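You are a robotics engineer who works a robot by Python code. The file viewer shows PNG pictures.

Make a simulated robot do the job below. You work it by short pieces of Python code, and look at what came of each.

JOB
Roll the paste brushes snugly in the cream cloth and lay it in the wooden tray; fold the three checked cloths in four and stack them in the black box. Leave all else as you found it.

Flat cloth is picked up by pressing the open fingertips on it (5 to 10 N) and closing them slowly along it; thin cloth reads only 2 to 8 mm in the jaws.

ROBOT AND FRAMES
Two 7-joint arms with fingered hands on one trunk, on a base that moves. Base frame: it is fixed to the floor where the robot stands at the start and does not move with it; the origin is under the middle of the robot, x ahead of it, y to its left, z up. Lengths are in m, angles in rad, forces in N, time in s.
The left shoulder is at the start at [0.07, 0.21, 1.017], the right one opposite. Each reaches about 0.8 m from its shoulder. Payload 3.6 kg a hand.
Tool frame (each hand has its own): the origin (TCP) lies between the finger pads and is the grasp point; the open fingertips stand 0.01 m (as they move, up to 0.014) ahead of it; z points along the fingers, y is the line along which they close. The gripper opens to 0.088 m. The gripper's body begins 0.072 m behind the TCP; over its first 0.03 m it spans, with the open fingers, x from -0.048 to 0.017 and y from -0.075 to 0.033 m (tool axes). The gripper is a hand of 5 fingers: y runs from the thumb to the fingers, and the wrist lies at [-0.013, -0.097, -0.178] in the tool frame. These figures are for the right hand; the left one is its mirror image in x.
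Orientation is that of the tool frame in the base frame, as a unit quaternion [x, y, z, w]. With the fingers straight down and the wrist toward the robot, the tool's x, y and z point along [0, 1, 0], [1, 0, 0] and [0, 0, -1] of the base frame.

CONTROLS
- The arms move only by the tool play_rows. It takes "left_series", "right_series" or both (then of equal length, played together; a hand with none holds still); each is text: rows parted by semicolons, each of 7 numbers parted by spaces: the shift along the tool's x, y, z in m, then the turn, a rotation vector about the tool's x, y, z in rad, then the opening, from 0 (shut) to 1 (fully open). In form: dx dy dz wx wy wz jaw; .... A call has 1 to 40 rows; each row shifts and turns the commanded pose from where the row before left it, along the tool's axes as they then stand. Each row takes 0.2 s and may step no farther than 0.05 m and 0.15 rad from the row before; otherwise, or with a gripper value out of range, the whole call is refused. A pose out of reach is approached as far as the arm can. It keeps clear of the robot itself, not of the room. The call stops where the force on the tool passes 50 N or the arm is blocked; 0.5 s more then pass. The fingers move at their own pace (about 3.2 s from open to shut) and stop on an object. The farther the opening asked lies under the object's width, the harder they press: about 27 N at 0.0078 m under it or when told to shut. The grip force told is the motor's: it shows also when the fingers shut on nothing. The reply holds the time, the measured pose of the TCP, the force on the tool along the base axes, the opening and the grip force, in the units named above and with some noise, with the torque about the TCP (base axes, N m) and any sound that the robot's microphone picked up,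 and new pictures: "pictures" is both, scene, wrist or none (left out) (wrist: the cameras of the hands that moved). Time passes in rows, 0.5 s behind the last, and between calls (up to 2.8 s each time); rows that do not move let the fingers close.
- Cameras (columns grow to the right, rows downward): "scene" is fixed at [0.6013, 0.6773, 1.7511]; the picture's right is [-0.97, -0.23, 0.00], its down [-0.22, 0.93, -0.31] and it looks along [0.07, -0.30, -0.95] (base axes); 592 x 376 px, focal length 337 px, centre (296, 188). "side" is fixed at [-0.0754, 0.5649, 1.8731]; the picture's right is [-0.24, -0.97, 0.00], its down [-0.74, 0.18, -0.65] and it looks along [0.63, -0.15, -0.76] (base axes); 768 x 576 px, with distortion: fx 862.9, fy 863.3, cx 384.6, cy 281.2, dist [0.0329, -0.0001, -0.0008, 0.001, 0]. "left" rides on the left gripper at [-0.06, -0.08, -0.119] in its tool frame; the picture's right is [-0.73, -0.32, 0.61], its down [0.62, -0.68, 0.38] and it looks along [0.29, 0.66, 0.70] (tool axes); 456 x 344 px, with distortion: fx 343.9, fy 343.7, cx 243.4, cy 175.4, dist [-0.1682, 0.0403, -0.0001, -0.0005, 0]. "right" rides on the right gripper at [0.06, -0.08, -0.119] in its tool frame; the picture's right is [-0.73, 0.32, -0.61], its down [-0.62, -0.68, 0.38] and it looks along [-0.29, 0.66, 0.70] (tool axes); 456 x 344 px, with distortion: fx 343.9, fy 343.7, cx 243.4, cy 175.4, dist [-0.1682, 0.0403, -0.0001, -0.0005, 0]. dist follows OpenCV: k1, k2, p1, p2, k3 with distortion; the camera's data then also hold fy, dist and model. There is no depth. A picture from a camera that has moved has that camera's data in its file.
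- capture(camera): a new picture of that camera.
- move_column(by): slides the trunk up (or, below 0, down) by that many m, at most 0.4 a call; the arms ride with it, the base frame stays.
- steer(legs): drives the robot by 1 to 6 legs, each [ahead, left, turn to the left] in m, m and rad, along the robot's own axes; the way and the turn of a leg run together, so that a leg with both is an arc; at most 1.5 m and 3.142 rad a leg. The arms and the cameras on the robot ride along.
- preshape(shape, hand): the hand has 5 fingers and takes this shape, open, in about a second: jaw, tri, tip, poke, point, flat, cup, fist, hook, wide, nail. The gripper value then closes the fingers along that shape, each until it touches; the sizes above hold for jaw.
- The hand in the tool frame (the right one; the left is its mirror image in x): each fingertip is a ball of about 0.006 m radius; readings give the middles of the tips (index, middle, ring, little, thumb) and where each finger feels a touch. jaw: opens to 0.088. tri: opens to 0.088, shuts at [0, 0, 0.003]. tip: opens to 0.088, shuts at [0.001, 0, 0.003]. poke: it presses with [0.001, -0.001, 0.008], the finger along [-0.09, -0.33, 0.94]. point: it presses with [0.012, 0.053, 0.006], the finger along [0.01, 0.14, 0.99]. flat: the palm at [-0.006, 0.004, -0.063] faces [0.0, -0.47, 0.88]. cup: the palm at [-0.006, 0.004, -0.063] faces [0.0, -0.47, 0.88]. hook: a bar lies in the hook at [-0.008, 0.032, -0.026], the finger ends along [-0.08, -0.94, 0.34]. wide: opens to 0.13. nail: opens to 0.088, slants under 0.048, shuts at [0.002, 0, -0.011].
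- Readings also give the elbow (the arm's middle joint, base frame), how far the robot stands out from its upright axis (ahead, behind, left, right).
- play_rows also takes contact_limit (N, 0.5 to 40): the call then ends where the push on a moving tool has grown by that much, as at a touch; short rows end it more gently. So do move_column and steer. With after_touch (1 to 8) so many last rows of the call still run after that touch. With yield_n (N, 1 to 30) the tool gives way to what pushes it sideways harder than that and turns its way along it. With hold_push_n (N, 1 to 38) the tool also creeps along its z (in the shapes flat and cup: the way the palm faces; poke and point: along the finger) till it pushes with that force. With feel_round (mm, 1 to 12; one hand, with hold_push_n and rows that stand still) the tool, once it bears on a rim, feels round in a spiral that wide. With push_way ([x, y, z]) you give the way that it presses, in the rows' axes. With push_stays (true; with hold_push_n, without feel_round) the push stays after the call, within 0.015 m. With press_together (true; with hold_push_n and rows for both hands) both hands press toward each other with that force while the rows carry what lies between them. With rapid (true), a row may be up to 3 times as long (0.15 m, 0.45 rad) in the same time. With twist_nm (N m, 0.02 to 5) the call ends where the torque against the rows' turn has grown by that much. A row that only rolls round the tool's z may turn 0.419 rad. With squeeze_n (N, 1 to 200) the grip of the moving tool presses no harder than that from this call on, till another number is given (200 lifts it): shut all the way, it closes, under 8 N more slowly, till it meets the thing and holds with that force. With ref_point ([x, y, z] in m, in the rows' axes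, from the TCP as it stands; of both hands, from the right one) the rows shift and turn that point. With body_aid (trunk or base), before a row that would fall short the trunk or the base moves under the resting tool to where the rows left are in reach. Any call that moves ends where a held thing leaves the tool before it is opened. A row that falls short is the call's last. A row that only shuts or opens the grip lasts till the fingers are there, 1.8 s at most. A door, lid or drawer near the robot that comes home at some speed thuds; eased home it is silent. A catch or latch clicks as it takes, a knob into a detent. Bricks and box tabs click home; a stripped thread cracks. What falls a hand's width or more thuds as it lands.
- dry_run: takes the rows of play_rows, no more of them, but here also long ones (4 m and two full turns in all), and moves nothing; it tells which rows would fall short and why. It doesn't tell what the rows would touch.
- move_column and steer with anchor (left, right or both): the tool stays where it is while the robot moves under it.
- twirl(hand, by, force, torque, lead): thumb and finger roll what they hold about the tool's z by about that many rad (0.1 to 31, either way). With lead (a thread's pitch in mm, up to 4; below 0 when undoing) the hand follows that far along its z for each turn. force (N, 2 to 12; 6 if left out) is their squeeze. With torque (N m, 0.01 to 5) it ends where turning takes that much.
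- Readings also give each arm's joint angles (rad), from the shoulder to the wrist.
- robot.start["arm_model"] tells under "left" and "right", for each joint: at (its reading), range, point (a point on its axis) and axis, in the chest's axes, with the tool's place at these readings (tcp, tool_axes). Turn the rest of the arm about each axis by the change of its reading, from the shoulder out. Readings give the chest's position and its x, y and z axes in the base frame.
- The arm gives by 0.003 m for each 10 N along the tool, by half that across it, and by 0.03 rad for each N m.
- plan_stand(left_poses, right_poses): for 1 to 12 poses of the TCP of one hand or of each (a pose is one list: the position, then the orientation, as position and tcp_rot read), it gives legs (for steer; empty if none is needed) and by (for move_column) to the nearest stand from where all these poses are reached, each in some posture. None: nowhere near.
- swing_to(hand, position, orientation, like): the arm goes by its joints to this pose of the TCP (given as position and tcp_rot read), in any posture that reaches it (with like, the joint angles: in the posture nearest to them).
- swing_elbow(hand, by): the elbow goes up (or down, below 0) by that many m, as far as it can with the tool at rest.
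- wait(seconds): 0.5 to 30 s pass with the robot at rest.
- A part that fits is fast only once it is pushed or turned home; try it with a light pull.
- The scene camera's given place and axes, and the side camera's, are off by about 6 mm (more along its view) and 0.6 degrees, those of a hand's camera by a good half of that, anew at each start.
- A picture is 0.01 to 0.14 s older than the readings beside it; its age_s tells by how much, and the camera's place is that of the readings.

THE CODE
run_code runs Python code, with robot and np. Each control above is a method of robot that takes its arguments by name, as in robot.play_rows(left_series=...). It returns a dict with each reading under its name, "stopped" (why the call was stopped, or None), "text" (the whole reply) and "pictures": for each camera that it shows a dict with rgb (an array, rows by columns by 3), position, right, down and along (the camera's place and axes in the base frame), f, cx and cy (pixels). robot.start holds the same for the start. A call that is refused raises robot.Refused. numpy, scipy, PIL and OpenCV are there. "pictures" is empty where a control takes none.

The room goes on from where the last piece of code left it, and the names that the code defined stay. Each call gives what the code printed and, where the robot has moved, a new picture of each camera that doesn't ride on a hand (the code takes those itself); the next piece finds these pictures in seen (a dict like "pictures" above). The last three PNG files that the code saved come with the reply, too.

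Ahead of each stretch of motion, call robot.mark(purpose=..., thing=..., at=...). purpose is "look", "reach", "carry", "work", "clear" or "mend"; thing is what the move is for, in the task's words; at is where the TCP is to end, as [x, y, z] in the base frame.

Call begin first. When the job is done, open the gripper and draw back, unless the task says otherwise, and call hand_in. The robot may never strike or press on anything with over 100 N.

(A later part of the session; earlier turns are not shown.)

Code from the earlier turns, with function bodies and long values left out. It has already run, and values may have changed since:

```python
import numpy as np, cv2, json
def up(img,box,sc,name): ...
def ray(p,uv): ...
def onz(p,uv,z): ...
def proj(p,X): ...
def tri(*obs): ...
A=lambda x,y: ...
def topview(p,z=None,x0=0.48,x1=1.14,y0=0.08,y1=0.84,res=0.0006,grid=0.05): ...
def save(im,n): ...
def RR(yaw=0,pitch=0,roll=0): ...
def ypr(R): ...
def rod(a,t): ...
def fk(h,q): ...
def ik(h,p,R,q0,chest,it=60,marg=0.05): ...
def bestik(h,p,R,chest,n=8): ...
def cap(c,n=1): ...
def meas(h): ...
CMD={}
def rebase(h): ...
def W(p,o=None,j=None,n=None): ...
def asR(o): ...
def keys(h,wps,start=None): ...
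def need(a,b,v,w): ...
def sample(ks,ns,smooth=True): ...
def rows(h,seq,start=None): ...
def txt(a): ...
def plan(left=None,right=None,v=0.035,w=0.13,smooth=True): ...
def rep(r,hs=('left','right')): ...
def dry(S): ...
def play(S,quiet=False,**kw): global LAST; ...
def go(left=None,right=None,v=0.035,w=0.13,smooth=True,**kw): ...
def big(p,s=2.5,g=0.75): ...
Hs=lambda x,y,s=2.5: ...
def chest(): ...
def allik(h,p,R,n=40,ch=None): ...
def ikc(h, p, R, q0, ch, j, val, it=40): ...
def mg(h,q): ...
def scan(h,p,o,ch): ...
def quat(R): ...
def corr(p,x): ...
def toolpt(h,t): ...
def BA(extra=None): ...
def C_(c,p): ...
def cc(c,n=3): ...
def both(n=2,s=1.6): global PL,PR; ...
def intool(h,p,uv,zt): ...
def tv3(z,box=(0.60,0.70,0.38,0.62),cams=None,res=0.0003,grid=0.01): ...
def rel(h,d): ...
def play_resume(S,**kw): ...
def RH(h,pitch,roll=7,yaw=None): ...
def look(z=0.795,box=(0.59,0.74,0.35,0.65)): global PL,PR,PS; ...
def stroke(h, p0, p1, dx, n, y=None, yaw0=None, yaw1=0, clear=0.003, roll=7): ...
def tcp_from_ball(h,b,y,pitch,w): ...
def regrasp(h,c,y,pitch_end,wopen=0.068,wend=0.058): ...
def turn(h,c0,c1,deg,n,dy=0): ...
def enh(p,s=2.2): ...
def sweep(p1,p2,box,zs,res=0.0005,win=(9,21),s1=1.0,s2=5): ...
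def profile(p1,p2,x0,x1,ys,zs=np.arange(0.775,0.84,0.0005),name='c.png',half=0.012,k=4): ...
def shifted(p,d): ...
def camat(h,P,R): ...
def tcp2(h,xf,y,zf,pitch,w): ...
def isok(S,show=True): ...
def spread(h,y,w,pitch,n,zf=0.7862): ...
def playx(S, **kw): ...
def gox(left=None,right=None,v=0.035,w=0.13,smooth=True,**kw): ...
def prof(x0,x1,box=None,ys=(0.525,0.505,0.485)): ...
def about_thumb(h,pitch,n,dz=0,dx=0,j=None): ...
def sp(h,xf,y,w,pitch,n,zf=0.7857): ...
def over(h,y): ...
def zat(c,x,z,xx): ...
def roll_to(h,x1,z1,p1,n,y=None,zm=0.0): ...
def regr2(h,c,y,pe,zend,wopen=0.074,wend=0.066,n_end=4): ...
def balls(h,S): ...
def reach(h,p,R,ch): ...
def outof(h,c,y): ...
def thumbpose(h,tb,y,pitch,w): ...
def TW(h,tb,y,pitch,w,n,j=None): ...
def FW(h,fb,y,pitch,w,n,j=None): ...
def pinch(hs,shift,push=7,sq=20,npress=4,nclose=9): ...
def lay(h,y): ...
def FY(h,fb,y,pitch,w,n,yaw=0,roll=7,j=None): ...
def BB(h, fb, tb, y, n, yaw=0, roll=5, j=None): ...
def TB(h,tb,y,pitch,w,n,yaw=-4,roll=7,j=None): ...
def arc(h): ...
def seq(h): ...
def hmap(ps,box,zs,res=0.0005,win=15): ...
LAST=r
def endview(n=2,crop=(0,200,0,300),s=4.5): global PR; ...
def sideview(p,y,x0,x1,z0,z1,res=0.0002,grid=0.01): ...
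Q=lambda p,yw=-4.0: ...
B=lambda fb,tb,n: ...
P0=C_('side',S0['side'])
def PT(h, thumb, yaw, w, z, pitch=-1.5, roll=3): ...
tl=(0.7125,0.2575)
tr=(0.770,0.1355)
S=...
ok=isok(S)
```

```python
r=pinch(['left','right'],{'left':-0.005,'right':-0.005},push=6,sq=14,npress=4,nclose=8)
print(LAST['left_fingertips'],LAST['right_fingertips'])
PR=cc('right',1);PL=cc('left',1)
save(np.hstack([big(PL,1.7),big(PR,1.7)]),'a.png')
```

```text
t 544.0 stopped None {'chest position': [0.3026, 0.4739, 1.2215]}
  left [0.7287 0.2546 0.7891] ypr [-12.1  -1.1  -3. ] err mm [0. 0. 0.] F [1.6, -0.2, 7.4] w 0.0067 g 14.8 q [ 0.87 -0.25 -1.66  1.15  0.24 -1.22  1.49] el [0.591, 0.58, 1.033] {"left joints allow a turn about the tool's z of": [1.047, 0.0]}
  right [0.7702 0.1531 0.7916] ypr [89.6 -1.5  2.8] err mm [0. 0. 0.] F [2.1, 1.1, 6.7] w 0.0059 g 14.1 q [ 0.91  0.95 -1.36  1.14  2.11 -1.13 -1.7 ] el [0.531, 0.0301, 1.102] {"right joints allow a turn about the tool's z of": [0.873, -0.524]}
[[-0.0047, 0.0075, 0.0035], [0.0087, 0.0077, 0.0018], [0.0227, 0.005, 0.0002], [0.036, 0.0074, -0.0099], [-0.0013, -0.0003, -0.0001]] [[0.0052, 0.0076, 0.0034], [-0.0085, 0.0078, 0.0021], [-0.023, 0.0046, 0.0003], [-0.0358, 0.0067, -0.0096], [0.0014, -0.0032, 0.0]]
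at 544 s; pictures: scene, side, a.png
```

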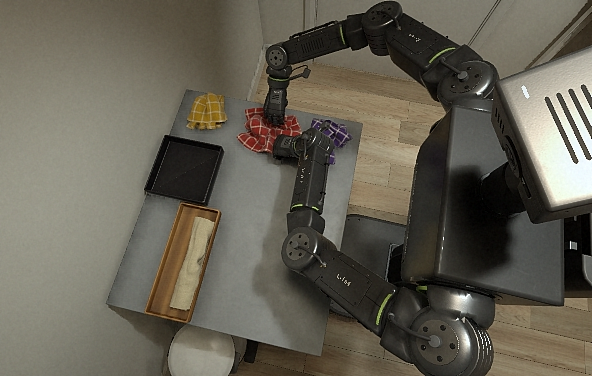

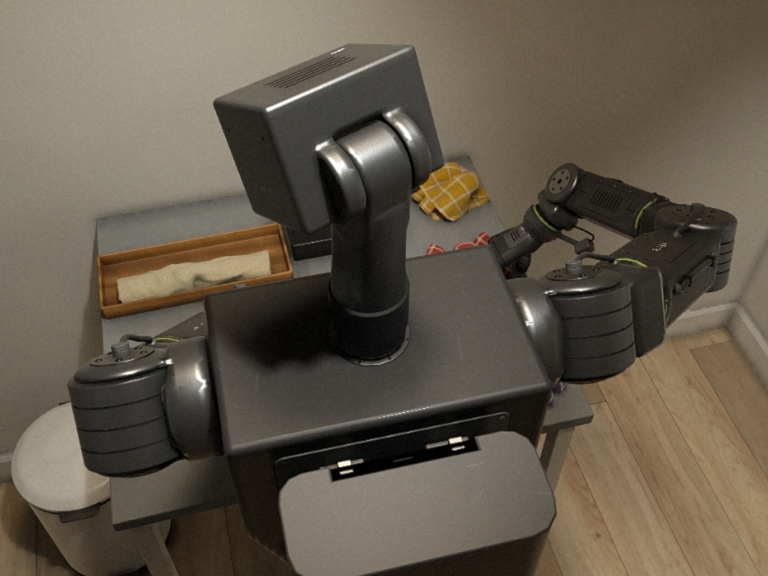

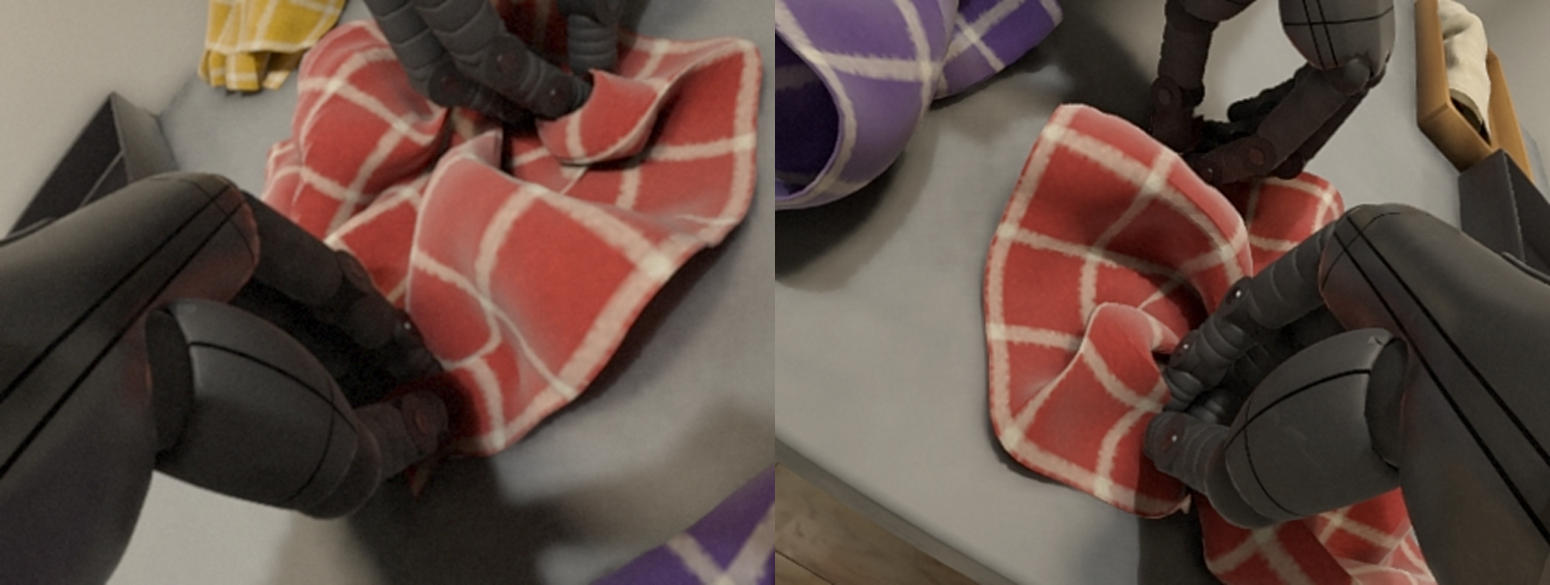

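```python
robot.mark(purpose='carry',thing='red checked cloth, to spread it',at=[0.77,0.49,1.0])
Pl,Rl=CMD['left'];Pr,Rr=CMD['right']
S=plan(left=[W(Pl+[0,0.002,0.018],Rl,0,2),W((0.740,0.315,0.865),RR(-10,-1,-4),0,5),W((0.762,0.415,0.950),RR(-5,-2,-4),0,6),W((0.775,0.490,1.005),RR(0,-4,-4),0,5)],
       right=[W(Pr+[0,0,0.018],Rr,0,2),W((0.778,0.168,0.865),RR(62,-1,3),0,5),W((0.780,0.250,0.950),RR(26,-2,4),0,6),W((0.775,0.320,1.005),RR(0,-4,4),0,5)])
ok=isok(S);print(ok)
if ok:
    r=play(S)
    PR=cc('right',1);PL=cc('left',1);PS=cc('scene',2)
    save(np.hstack([big(PL,1.7),big(PR,1.7)]),'a.png');save(big(PS,2.5)[100:800,300:1100],'b.png')
```

```text
True
t 548.3 stopped None {'chest position': [0.3041, 0.4742, 1.2217]}
  left [0.7761 0.49   1.0023] ypr [-0.  -3.9 -4.1] err mm [ 1.1  0.  -2.7] F [-0.1, -0.4, -0.7] w 0.0053 g 13.9 q [ 1.86  0.41 -2.04  2.13  0.86 -1.24  1.96] el [0.655, 0.783, 1.292] {"left joints allow a turn about the tool's z of": [1.047, -2.094]}
  right [0.7746 0.3196 1.0026] ypr [ 0.2 -4.1  4.3] err mm [-0.4 -0.4 -2.4] F [1.3, -0.9, -0.5] w 0.0029 g 13.6 q [ 1.23  0.99 -1.37  2.3   0.69 -1.36  1.36] el [0.552, 0.023, 1.162] {"right joints allow a turn about the tool's z of": [2.094, -2.967]}
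at 550 s; pictures: scene, side, a.png, b.png
```

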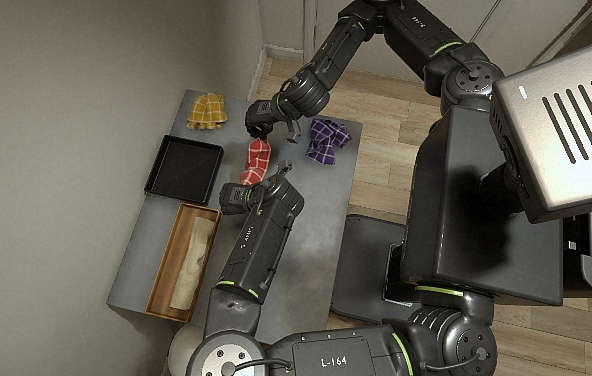

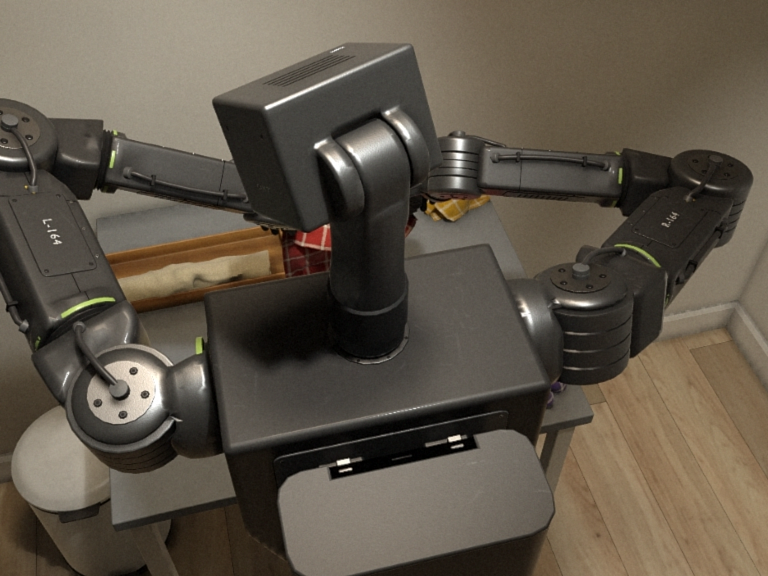

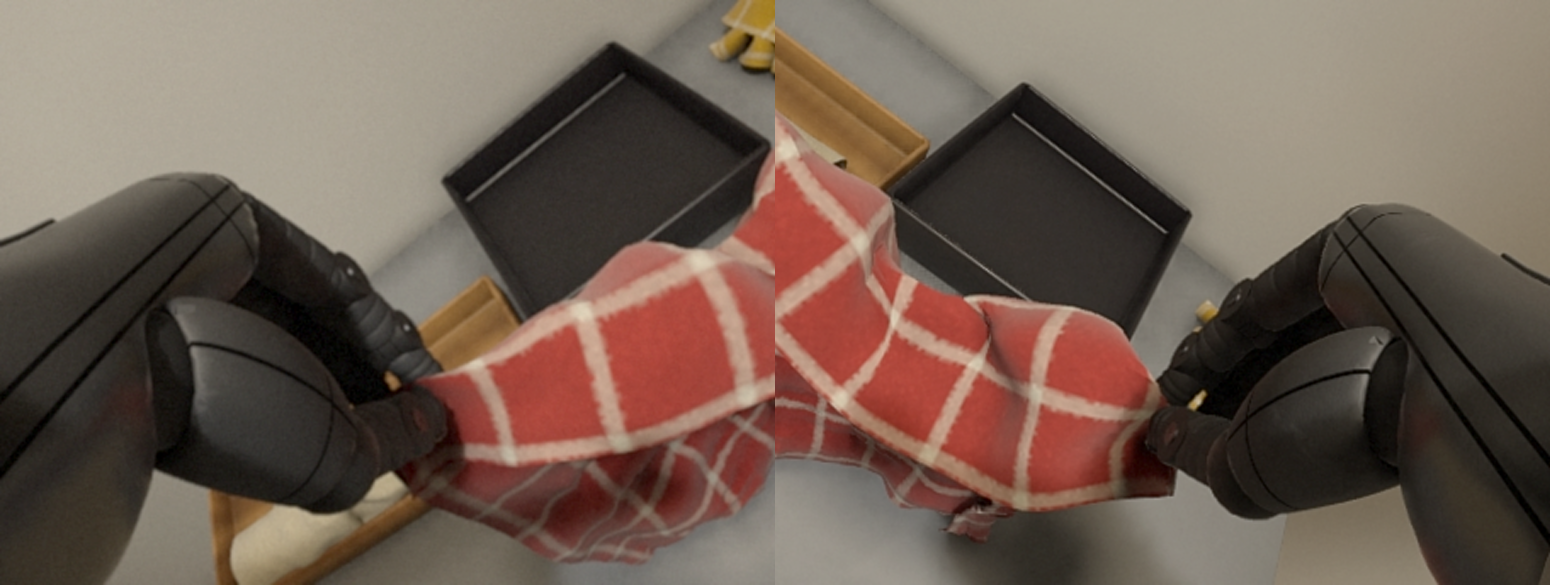

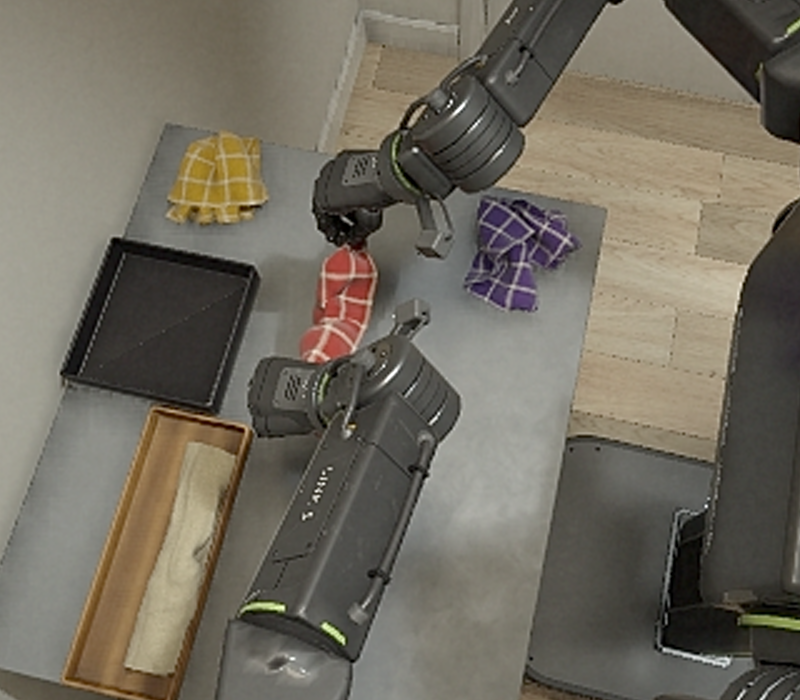

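```python
save(np.vstack([topview(p,0.990,0.72,0.85,0.28,0.53,0.0003,0.02) for p in (PL,PR,PS)]),'b.png')
def frontview(p,x,y0,y1,z0,z1,res=0.0004,grid=0.02):
    ys=np.arange(y1,y0,-res);zs=np.arange(z1,z0,-res);Y,Z=np.meshgrid(ys,zs)
    Pn=np.stack([np.full_like(Y,x),Y,Z],-1).reshape(-1,3);uv=proj(p,Pn).reshape(*Y.shape,2).astype('f4')
    d=Pn-p['position'];bad=((d@p['along'])/np.linalg.norm(d,axis=1)<0.6).reshape(Y.shape);uv[bad]=-9
    im=cv2.remap(p['rgb'],uv[...,0],uv[...,1],cv2.INTER_CUBIC);im=np.clip(255*(im/255.)**0.65,0,255).astype('u1');ov=im.copy()
    for y in np.arange(np.ceil(y0/grid-1e-6)*grid,y1,grid):
        c=int(round((y1-y)/res));cv2.line(ov,(c,0),(c,im.shape[0]),(0,255,255),1)
    for z in np.arange(np.ceil(z0/grid-1e-6)*grid,z1,grid):
        r_=int(round((z1-z)/res));cv2.line(ov,(0,r_),(im.shape[1],r_),(0,255,255),1)
    im=cv2.addWeighted(ov,.25,im,.75,0)
    for y in np.arange(np.ceil(y0/grid-1e-6)*grid,y1,grid):cv2.putText(im,'%.2f'%y,(int(round((y1-y)/res))+2,12),0,.4,(0,255,255),1)
    for z in np.arange(np.ceil(z0/grid-1e-6)*grid,z1,grid):cv2.putText(im,'%.2f'%z,(2,int(round((z1-z)/res))-2),0,.4,(0,255,255),1)
    return im
PD=cc('side',2)
save(np.hstack([frontview(p,0.79,0.27,0.54,0.75,1.03,0.0005) for p in (PL,PR,PD)]),'a.png')
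```

```text
at 551 s; pictures: b.png, a.png
```

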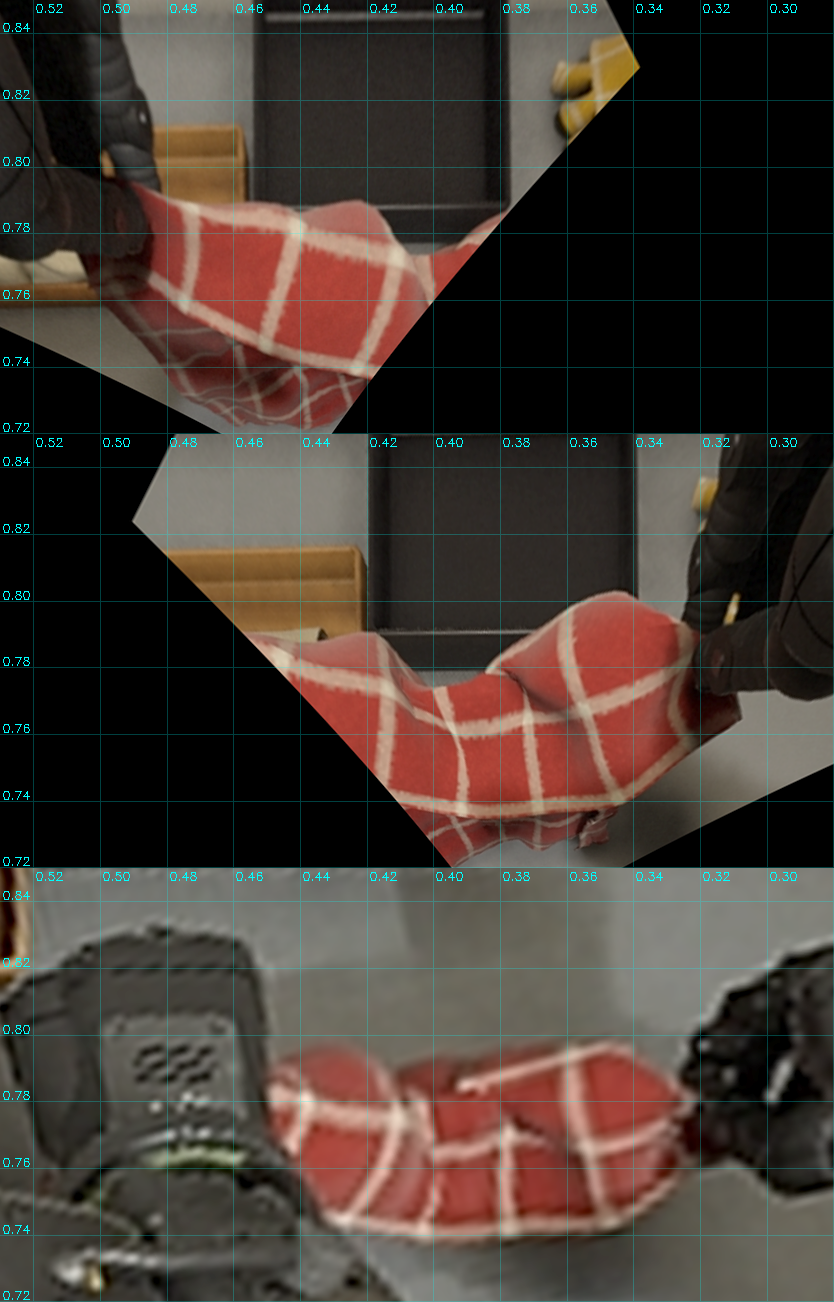

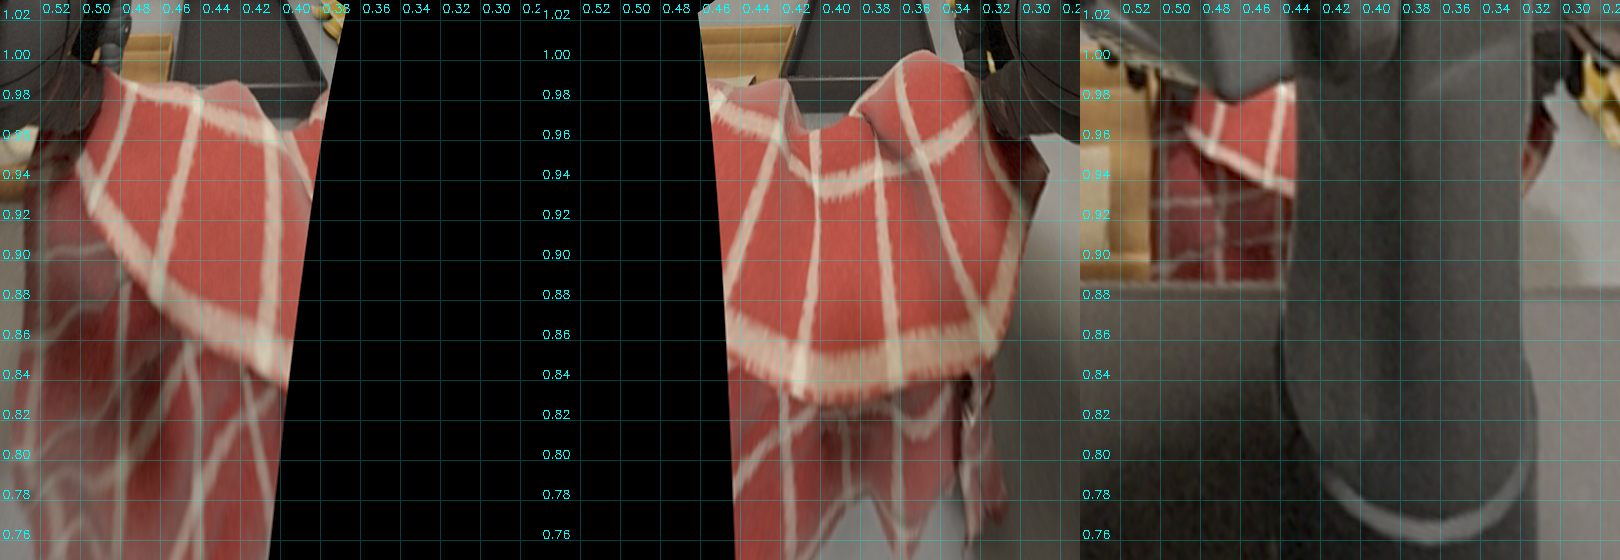

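```python
rebase('left');rebase('right')
robot.mark(purpose='work',thing='red checked cloth: stretch the hem',at=[0.765,0.503,1.012])
S=plan(left=[W((0.768,0.504,1.012),RR(0,-4,-2),0,5)],right=[W((0.768,0.305,1.012),RR(0,-4,2),0,5)])
ok=isok(S);print(ok)
if ok:
    r=play(S,contact_limit=4)
    PR=cc('right',1);PL=cc('left',1);PS=cc('scene',2);PD=cc('side',1)
    save(np.hstack([big(PL,1.7),big(PR,1.7)]),'a.png');save(big(PS,4)[250:850,700:1400],'b.png')
```

```text
True
t 552.2 stopped None {'chest position': [0.3042, 0.4742, 1.2213]}
  left [0.7682 0.5041 1.0116] ypr [-0.1 -3.9 -1.9] err mm [ 0.2  0.1 -0.4] F [0.3, -0.2, -0.6] w 0.0053 g 14.2 q [ 1.96  0.41 -2.1   2.18  0.91 -1.23  1.98] el [0.648, 0.784, 1.318] {"left joints allow a turn about the tool's z of": [1.047, -1.92]}
  right [0.7685 0.3049 1.0115] ypr [-0.1 -3.7  2. ] err mm [ 0.5 -0.1 -0.5] F [0.9, 0.0, -0.4] w 0.0013 g 14.1 q [ 1.42  1.03 -1.55  2.33  0.75 -1.35  1.39] el [0.549, 0.016, 1.195] {"right joints allow a turn about the tool's z of": [1.92, -2.967]}
at 553 s; pictures: scene, side, a.png, b.png
```

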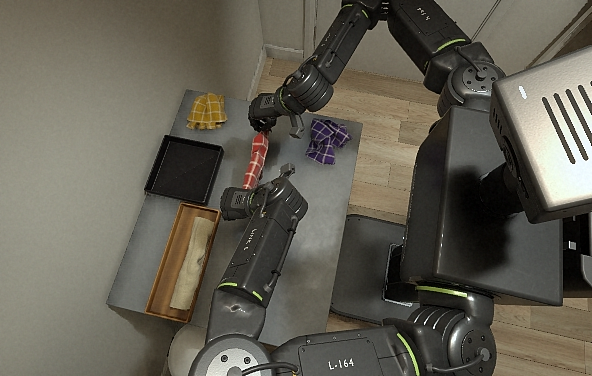

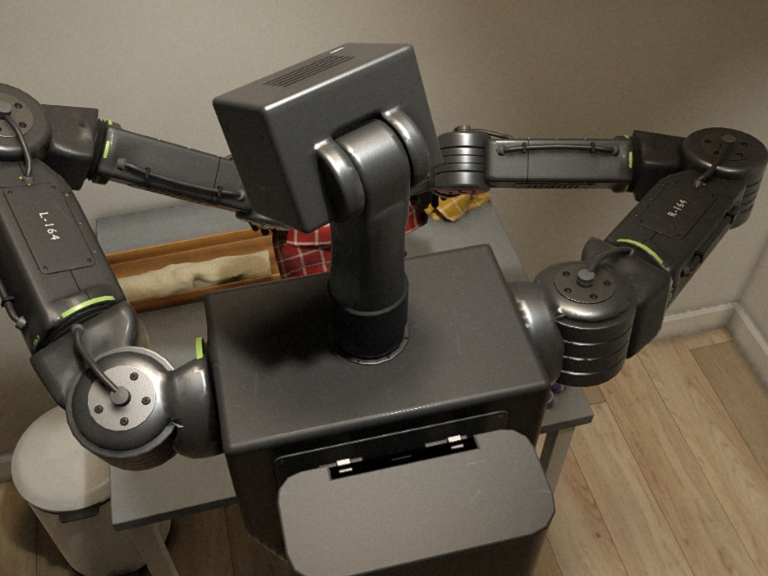

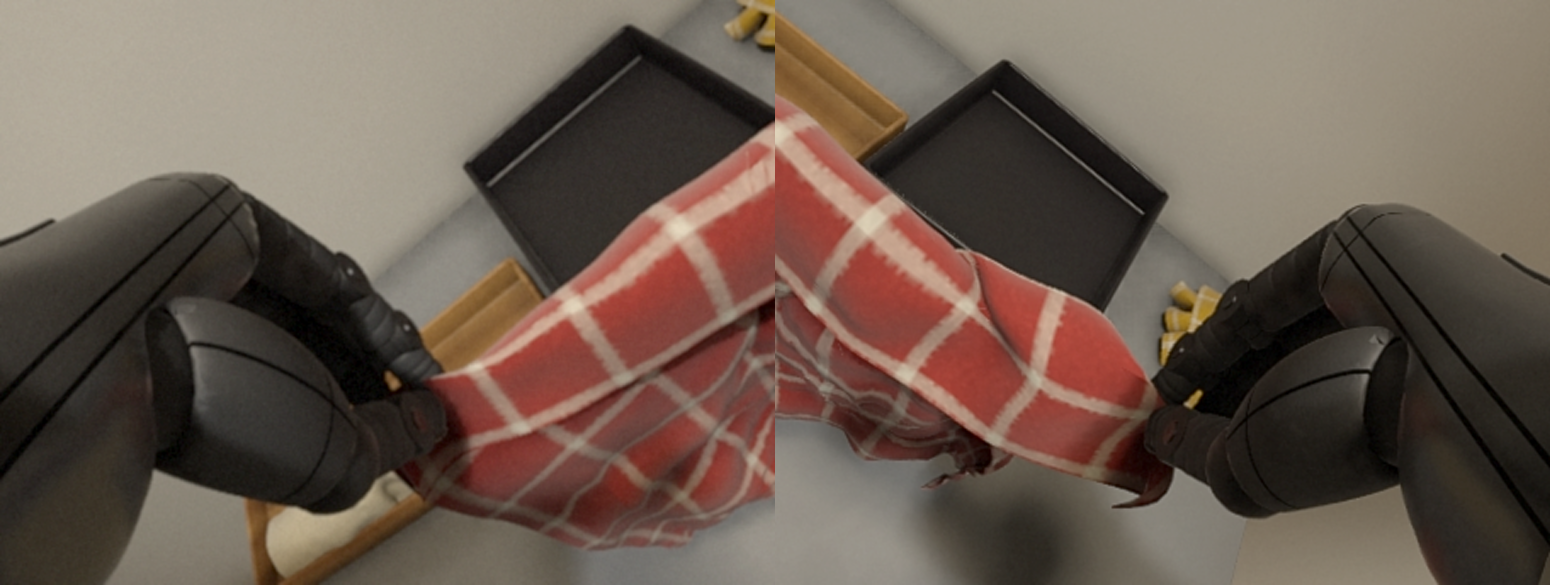

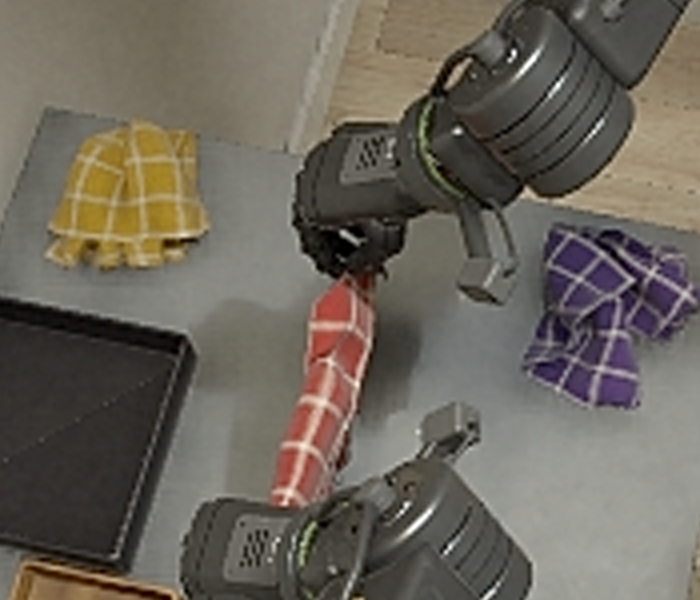

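```python
PR=cc('right',3);PL=cc('left',3);PS=cc('scene',4)
save(np.hstack([frontview(p,0.778,0.27,0.54,0.75,1.03,0.0005) for p in (PL,PR,PS)]),'a.png')
f=lambda p,a,b,c,d:cv2.resize(np.clip(255*(p['rgb'][a:b,c:d]/255.)**0.55,0,255).astype('u1'),None,fx=3.3,fy=3.3,interpolation=cv2.INTER_CUBIC)
save(np.hstack([f(PL,130,344,220,456),f(PR,130,344,0,250)]),'b.png')
```

```text
at 553 s; pictures: a.png, b.png
```

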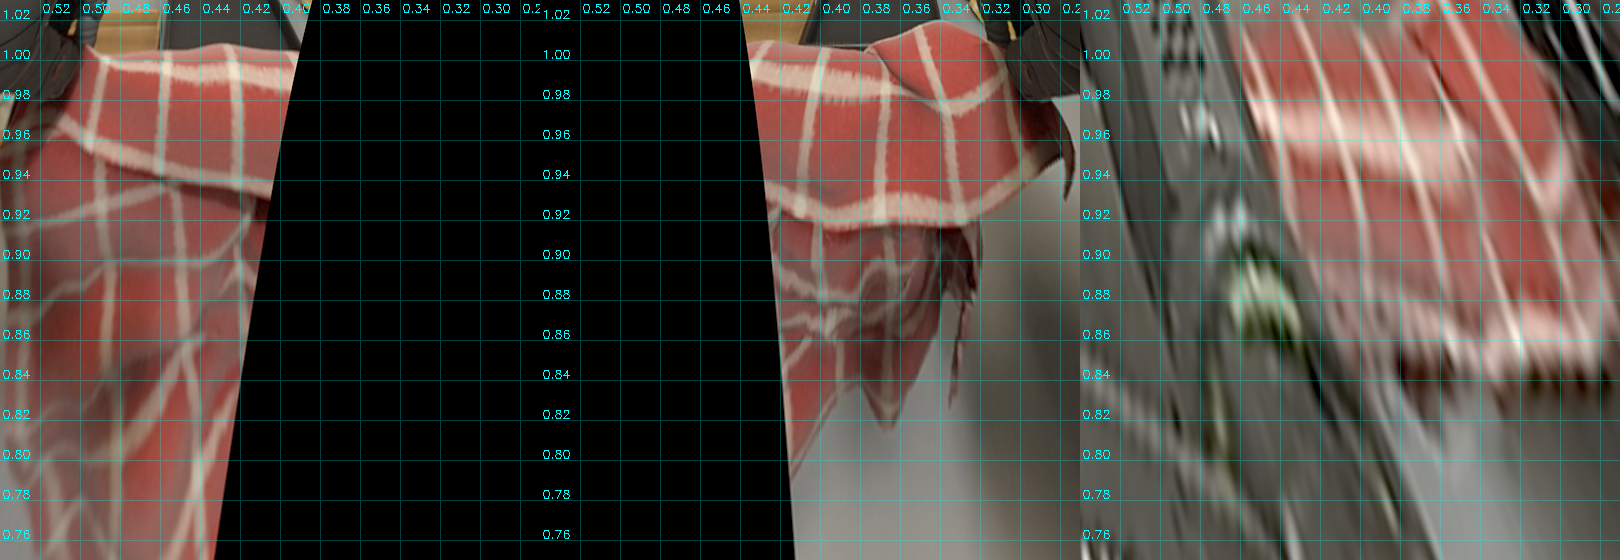

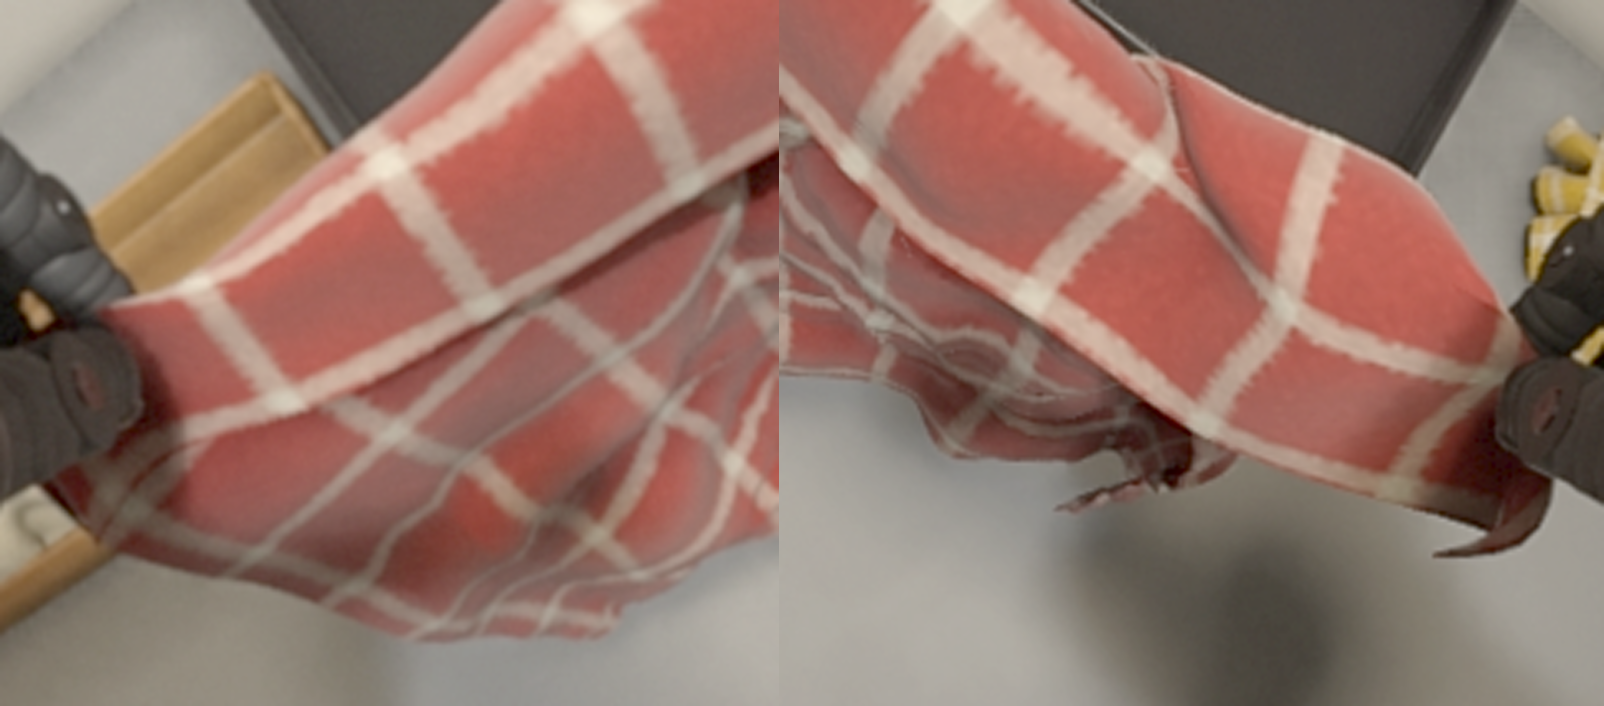

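```python
robot.mark(purpose='carry',thing='red checked cloth: lay it out flat',at=[0.615,0.55,0.797])
path=[(0.826,1.015,-4,5),(0.812,0.968,-8,3),(0.745,0.895,-16,4),(0.668,0.835,-22,4),(0.618,0.803,-25,4)]
L=[W((x,0.550,z),RR(0,p,-2),0,n) for x,z,p,n in path]
Rw=[W((x,0.348,z),RR(yw,p,2),0,n) for (x,z,p,n),yw in zip(path,(-25,-28,-22,-15,-10))]
S=plan(left=L,right=Rw)
ok=isok(S);print(ok)
if ok:
    r=play(S)
    PR=cc('right',1);PL=cc('left',1);PS=cc('scene',2)
    save(np.hstack([big(PL,1.7),big(PR,1.7)]),'a.png')
    save(np.hstack([topview(p,0.785,0.56,0.88,0.28,0.62,0.00065,0.02) for p in (PL,PR,PS)]),'b.png')
```

```text
DRY: left hand would fall short: row 13, 14, 15, 16, 17, 18, 19, 20 (row 13: joint 3, 6 at its end (1 is at the shoulder); short by 0.014 m and 0.017 rad; another posture of the arm reaches the last pose; with body_aid the robot looks for a place from which the rows are in reach)
right hand would fall short: row 12, 13, 14, 15, 16, 17, 18, 19, 20 (row 12: joint 3, 6 at its end (1 is at the shoulder); short by 0.016 m and 0.035 rad; another posture of the arm reaches the last pose; with body_aid the robot looks for a place from which the rows are in reach)
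False
at 553 s; pictures: scene, side
```

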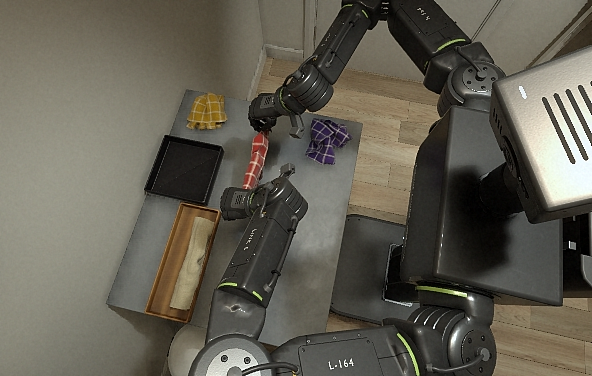

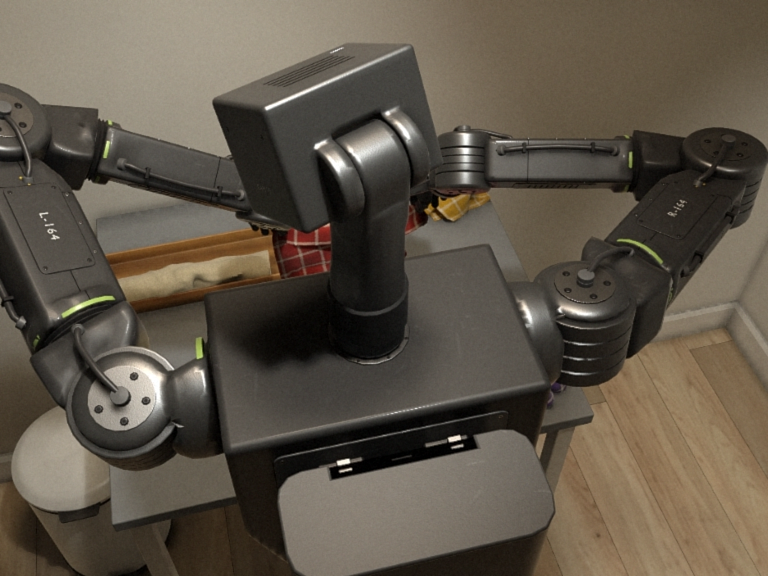

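```python
r=robot.move_column(by=0.16,anchor='both');LAST=r;rep(r,['left','right']);rebase('left');rebase('right')
path=[(0.826,1.015,-4,5),(0.812,0.968,-6,3),(0.745,0.895,-12,4),(0.670,0.835,-17,4),(0.622,0.803,-20,4)]
L=[W((x,0.550,z),RR(0,p,-2),0,n) for x,z,p,n in path]
Rw=[W((x,0.348,z),RR(yw,p,2),0,n) for (x,z,p,n),yw in zip(path,(-22,-25,-20,-12,-6))]
S=plan(left=L,right=Rw)
ok=isok(S);print(ok)
if ok:
    r=play(S)
    PR=cc('right',1);PL=cc('left',1);PS=cc('scene',2)
    save(np.hstack([big(PL,1.7),big(PR,1.7)]),'a.png')
    save(np.hstack([topview(p,0.785,0.56,0.88,0.28,0.62,0.00065,0.02) for p in (PL,PR,PS)]),'b.png')
```

```text
t 556.5 stopped None {'chest position': [0.3046, 0.4741, 1.3785]}
  left [0.768  0.504  1.0115] ypr [-0.1 -3.8 -2. ] err mm [ 0.   0.  -0.5] F [0.4, -0.1, -0.2] w 0.0053 g 13.9 q [ 1.59  0.3  -2.28  1.96  0.5  -1.18  2.18] el [0.672, 0.752, 1.366] {}
  right [0.7684 0.3052 1.0109] ypr [ 0.  -3.6  1.8] err mm [ 0.4  0.2 -1.1] F [0.9, -0.5, 0.0] w 0.0013 g 13.6 q [ 1.1   0.93 -1.72  2.1   0.29 -1.12  1.55] el [0.549, 0.034, 1.281] {}
True
t 563.6 stopped None {'chest position': [0.3018, 0.4751, 1.3812]}
  left [0.6222 0.5501 0.8031] ypr [  0.  -20.2  -2. ] err mm [0.2 0.1 0.1] F [2.1, 0.0, -0.7] w 0.0053 g 13.6 q [ 0.35  0.48 -1.77  1.54 -0.77 -1.28  2.08] el [0.466, 0.802, 1.112] {"left joints allow a turn about the tool's z of": [2.094, -1.396]}
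  right [0.6225 0.347  0.8029] ypr [ -6.1 -20.    2.1] err mm [ 0.5 -1.  -0.1] F [0.8, -1.0, 1.1] w 0.0013 g 13.7 q [-0.36  0.34 -0.68  1.58 -1.21 -0.69  1.7 ] el [0.286, 0.181, 1.097] {"right joints allow a turn about the tool's z of": [1.047, -2.269]}
at 564 s; pictures: scene, side, a.png, b.png
```

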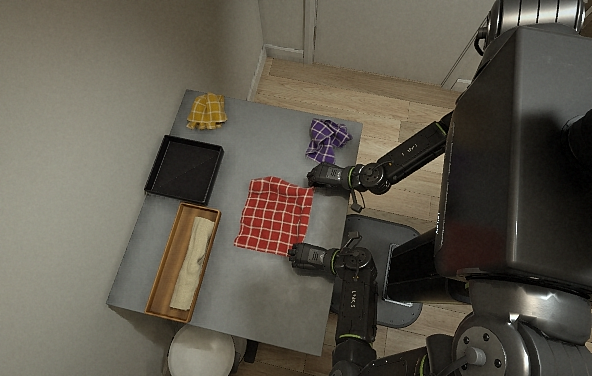

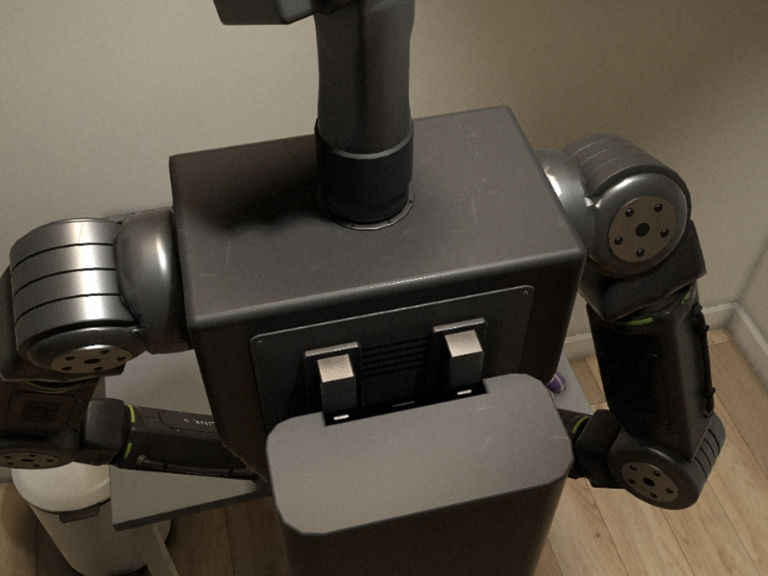

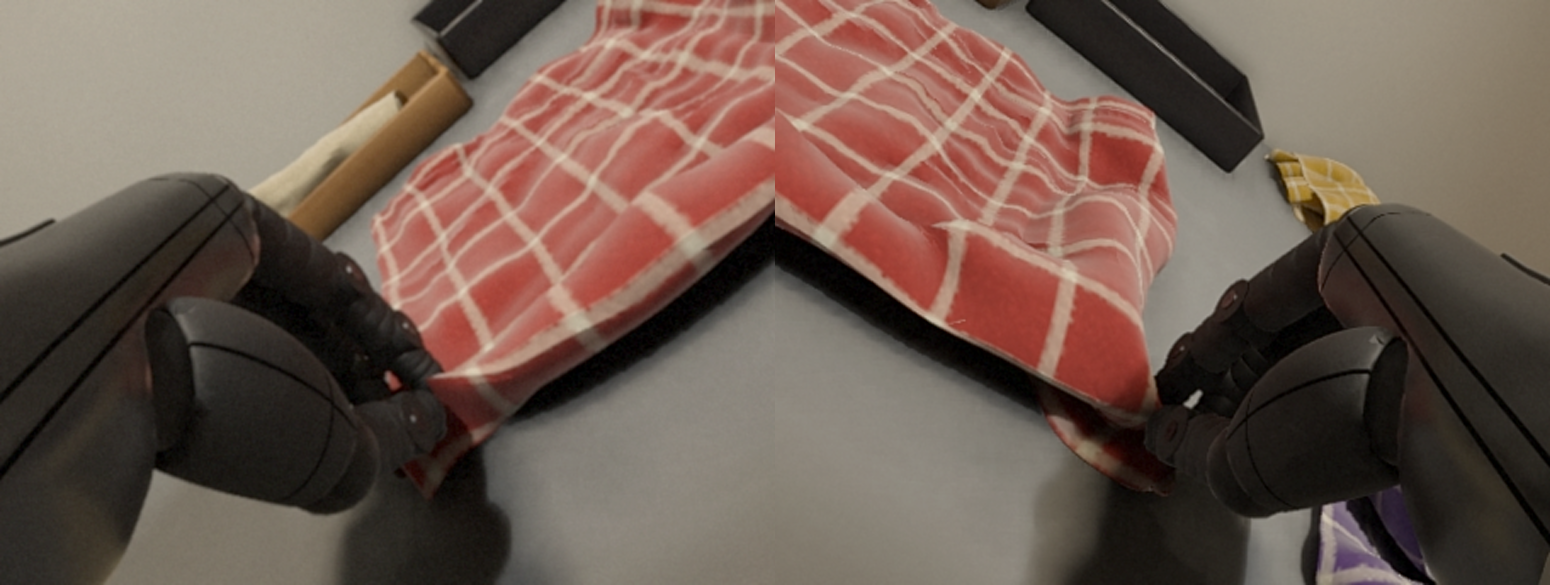

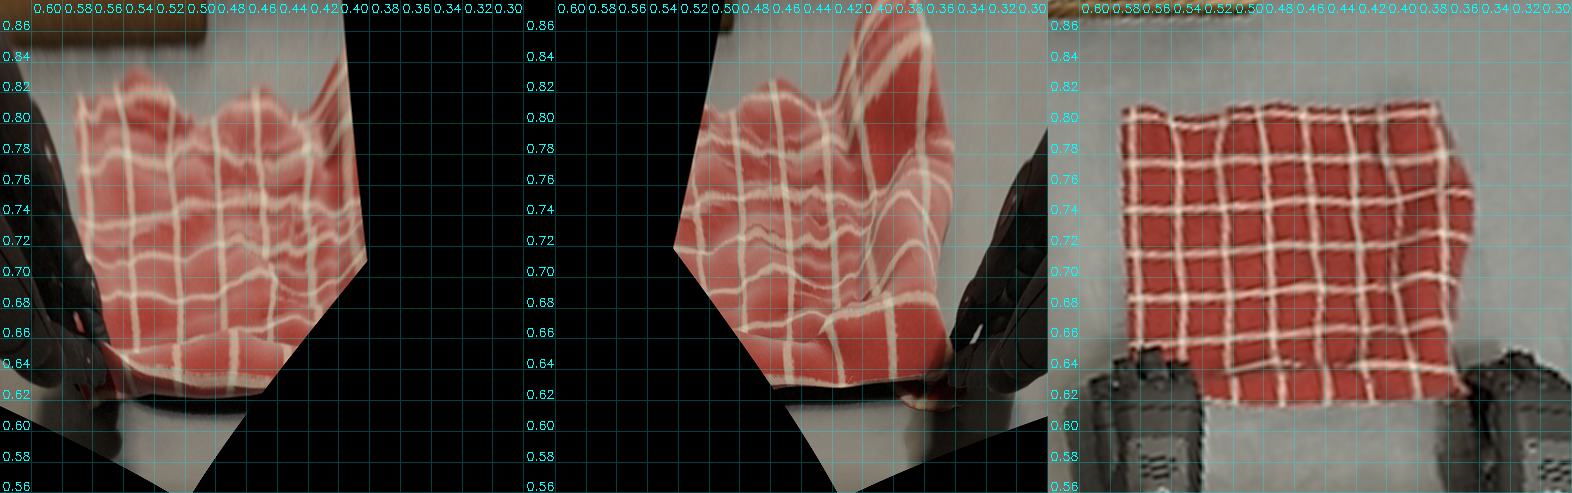

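```python
robot.mark(purpose='work',thing='red checked cloth: lay the hem out flat',at=[0.632,0.55,0.792])
path=[(0.620,0.820,0,3),(0.620,0.820,24,4),(0.628,0.800,18,3),(0.634,0.793,4,3)]
L=[W((x,0.550,z),RR(0,p,-2),0,n) for x,z,p,n in path]
Rw=[W((x,0.347,z),RR(yw,p,2),0,n) for (x,z,p,n),yw in zip(path,(-4,0,0,0))]
S=plan(left=L,right=Rw)
ok=isok(S);print(ok)
if ok:
    r=play(S)
    PR=cc('right',1);PL=cc('left',1);PS=cc('scene',2)
    save(np.hstack([big(PL,1.7),big(PR,1.7)]),'a.png')
    save(np.hstack([topview(p,0.785,0.56,0.88,0.28,0.62,0.00065,0.02) for p in (PL,PR,PS)]),'b.png')
```

```text
True
t 566.8 stopped None {'chest position': [0.3026, 0.4751, 1.3814]}
  left [0.6345 0.5494 0.7927] ypr [-0.1  3.9 -1.8] err mm [ 0.5 -0.6 -0.3] F [-0.5, -0.7, 0.3] w 0.0053 g 14.5 q [ 0.43  0.52 -1.59  1.61 -0.18 -1.07  1.7 ] el [0.488, 0.812, 1.126] {"left joints allow a turn about the tool's z of": [5.934, -0.524]}
  right [0.6349 0.3469 0.7931] ypr [-0.   4.1  1.9] err mm [ 0.9 -0.1  0.1] F [1.0, 0.0, -0.3] w 0.0011 g 14.5 q [-0.16  0.42 -0.72  1.66 -0.26 -0.84  0.98] el [0.344, 0.156, 1.094] {"right joints allow a turn about the tool's z of": [1.222, -1.047]}
at 567 s; pictures: scene, side, a.png, b.png
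```

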